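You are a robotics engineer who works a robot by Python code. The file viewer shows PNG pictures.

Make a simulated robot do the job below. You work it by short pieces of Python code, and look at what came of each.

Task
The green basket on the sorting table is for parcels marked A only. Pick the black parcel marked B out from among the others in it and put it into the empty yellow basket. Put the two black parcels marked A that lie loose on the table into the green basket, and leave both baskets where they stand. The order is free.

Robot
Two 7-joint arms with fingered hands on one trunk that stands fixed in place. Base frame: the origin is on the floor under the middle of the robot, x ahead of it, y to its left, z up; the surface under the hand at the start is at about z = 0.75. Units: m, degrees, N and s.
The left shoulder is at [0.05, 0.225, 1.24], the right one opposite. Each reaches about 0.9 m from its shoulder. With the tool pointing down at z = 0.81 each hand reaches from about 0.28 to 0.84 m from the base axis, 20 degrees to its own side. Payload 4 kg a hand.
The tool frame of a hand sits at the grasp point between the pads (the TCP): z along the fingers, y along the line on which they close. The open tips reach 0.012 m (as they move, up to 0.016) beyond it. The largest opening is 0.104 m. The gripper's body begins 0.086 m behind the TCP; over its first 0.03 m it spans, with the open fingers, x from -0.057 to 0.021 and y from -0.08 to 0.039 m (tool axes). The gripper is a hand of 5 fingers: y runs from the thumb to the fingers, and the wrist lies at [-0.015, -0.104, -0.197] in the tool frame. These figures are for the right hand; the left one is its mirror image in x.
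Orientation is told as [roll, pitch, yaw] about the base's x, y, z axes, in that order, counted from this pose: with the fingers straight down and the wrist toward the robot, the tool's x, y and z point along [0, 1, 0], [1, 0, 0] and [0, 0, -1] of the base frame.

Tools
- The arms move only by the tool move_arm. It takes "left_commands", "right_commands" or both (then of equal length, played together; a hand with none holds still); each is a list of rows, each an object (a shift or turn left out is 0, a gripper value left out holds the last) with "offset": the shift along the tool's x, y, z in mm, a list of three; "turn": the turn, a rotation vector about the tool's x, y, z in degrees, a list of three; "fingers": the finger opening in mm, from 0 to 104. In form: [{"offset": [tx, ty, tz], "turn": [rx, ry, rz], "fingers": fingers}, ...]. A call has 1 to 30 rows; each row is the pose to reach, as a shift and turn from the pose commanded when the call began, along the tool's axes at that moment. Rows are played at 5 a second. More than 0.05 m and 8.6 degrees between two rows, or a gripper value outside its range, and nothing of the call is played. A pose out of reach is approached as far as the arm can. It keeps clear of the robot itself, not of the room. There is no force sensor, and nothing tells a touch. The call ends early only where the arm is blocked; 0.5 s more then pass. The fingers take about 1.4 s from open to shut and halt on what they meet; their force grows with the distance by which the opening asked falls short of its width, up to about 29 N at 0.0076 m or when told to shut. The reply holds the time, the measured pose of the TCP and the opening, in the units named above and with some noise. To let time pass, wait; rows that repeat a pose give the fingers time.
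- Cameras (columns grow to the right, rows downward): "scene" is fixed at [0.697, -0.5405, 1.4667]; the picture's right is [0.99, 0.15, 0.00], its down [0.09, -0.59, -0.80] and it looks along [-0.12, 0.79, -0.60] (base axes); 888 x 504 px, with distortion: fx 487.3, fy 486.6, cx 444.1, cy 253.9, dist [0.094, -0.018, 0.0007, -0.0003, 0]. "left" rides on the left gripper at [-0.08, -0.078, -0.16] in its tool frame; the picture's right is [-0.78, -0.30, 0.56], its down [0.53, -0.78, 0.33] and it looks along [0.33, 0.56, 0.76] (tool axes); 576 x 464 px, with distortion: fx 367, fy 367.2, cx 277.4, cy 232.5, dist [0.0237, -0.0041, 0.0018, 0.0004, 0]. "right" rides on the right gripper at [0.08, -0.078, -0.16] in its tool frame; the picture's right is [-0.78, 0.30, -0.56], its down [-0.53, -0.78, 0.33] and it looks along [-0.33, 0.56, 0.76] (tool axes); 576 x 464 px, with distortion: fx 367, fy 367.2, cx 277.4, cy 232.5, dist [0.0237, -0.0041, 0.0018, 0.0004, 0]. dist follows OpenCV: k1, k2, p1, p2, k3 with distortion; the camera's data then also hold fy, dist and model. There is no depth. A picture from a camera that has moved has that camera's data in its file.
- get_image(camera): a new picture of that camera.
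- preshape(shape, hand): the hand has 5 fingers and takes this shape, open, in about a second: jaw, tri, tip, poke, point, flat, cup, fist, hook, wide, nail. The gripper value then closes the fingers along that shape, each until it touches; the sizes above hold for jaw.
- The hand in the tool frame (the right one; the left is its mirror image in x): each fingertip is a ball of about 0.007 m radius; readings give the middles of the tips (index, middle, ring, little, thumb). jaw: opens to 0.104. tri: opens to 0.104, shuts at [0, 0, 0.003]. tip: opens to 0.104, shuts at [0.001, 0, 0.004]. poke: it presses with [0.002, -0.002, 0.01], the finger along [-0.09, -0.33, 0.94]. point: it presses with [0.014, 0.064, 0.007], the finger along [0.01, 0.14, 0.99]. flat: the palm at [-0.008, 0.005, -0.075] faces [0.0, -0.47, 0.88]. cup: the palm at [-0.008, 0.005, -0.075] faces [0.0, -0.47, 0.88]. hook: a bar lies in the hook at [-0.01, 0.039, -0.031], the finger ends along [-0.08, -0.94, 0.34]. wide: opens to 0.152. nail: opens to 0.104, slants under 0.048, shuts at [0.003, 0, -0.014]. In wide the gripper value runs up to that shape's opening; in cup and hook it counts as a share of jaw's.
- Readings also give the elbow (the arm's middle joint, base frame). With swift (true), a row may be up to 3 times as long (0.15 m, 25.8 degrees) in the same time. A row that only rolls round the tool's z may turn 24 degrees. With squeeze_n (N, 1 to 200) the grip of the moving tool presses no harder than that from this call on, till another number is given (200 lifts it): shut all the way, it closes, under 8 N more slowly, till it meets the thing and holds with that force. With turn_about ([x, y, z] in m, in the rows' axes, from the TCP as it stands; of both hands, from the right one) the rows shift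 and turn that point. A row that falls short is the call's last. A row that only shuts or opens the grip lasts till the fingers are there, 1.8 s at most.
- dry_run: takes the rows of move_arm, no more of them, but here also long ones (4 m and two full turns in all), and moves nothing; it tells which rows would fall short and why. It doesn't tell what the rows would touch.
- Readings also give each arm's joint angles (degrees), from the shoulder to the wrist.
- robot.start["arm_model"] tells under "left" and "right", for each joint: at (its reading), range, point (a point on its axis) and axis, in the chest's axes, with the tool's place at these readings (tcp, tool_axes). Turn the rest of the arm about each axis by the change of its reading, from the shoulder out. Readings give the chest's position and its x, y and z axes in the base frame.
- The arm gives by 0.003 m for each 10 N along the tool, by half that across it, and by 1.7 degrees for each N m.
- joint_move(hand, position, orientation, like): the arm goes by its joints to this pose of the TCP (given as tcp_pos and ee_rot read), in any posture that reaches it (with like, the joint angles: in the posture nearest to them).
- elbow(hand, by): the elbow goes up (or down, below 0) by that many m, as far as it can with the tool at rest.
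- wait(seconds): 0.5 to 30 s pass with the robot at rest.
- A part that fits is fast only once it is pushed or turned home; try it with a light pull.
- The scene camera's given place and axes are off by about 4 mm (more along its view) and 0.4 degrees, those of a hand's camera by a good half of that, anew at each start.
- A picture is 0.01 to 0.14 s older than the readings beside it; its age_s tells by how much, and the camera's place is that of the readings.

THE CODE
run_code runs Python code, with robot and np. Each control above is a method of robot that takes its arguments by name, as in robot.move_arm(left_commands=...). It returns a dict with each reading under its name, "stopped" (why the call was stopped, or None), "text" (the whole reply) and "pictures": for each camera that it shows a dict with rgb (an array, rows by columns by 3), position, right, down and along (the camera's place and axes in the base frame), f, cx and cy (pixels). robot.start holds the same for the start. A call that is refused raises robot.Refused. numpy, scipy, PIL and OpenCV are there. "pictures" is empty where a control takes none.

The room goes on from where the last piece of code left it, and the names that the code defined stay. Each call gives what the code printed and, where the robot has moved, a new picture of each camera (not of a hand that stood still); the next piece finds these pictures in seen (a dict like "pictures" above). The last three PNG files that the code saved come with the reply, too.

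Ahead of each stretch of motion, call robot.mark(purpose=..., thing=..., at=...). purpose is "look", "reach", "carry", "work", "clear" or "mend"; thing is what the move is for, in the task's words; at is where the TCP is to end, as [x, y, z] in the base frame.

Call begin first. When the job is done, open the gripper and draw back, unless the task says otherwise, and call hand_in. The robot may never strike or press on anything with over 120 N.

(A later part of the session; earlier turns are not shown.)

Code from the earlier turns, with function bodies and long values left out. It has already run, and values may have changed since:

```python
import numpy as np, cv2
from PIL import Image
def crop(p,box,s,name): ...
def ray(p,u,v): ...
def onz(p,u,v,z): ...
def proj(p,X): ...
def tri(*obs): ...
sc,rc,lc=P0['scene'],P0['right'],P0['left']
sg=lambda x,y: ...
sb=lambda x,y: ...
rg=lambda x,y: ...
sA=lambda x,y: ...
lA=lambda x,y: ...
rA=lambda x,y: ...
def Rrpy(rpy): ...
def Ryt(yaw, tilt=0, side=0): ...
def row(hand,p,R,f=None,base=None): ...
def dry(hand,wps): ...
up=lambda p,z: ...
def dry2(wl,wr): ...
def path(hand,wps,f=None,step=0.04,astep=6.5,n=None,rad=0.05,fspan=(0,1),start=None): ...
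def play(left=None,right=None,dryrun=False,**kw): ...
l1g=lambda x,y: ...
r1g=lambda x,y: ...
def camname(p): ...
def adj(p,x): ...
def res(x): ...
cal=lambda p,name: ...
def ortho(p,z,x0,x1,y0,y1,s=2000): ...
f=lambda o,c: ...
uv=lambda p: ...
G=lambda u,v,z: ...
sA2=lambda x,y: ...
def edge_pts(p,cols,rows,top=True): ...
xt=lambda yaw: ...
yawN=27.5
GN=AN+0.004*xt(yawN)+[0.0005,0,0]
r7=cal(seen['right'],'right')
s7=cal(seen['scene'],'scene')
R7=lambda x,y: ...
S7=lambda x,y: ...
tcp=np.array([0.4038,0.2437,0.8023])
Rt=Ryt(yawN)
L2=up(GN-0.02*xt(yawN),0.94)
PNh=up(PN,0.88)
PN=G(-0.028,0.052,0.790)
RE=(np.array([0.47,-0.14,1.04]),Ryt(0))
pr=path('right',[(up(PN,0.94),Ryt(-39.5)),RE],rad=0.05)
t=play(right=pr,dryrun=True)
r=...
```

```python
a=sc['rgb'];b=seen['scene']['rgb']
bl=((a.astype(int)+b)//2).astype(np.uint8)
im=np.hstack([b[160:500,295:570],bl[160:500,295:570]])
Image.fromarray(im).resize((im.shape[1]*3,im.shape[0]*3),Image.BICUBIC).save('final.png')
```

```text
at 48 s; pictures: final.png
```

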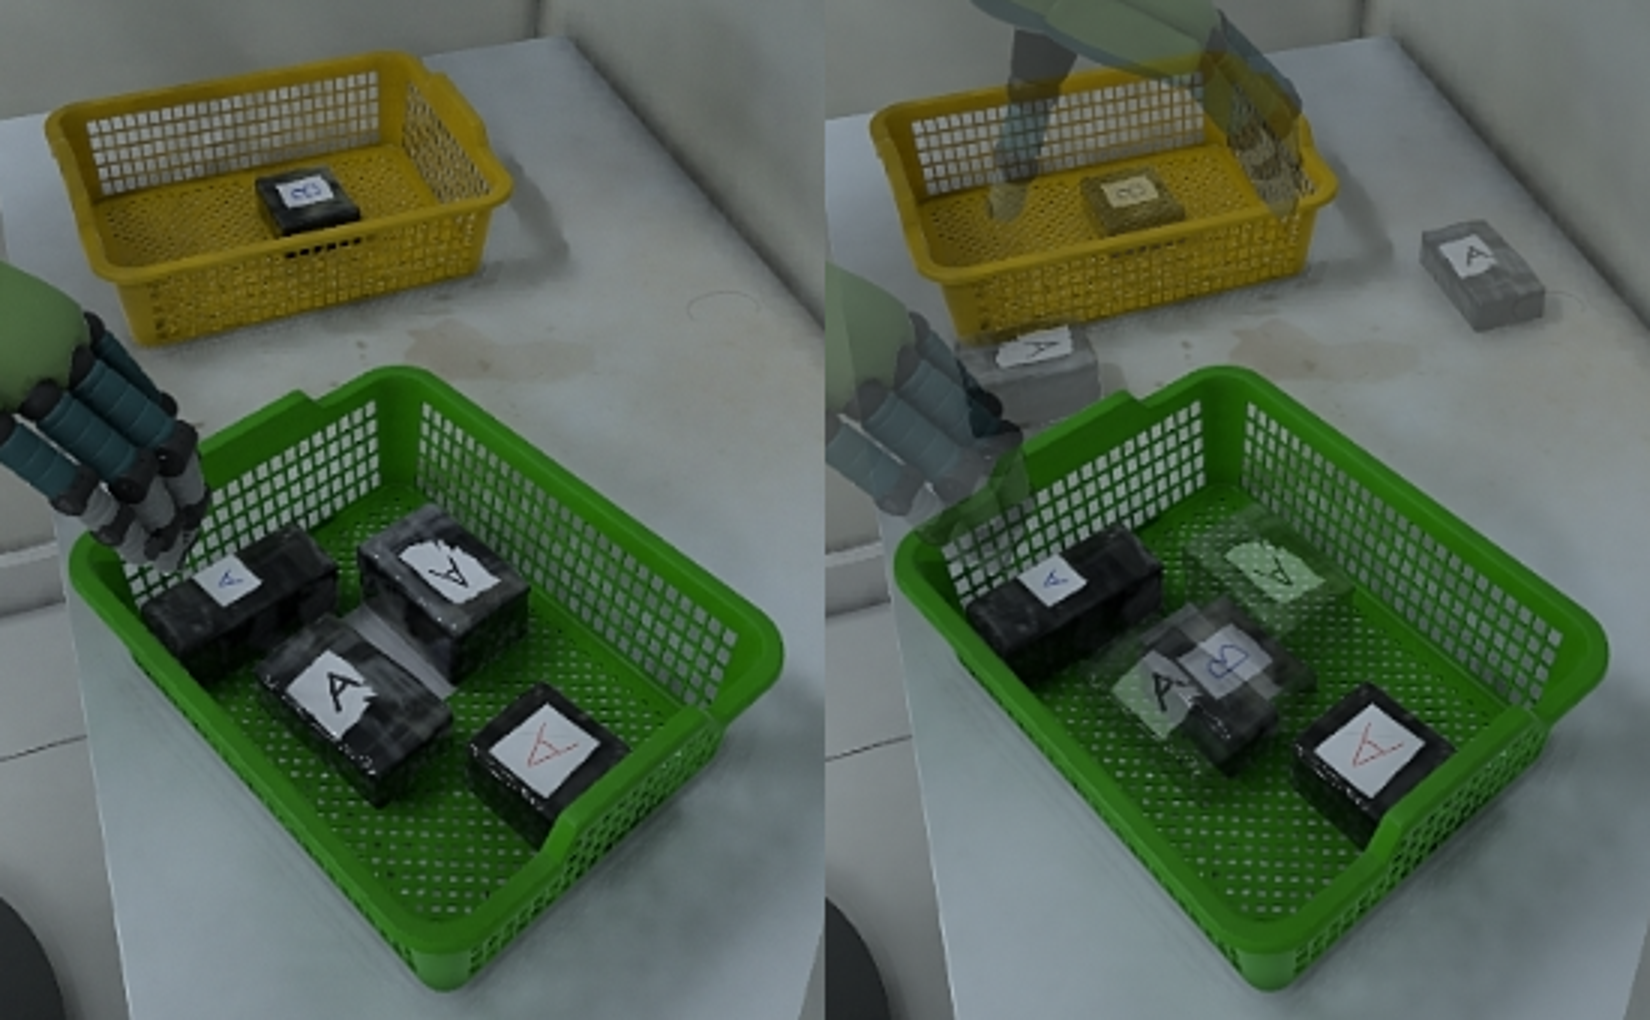

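Request:
hand_in()

```text
Handed in.
```

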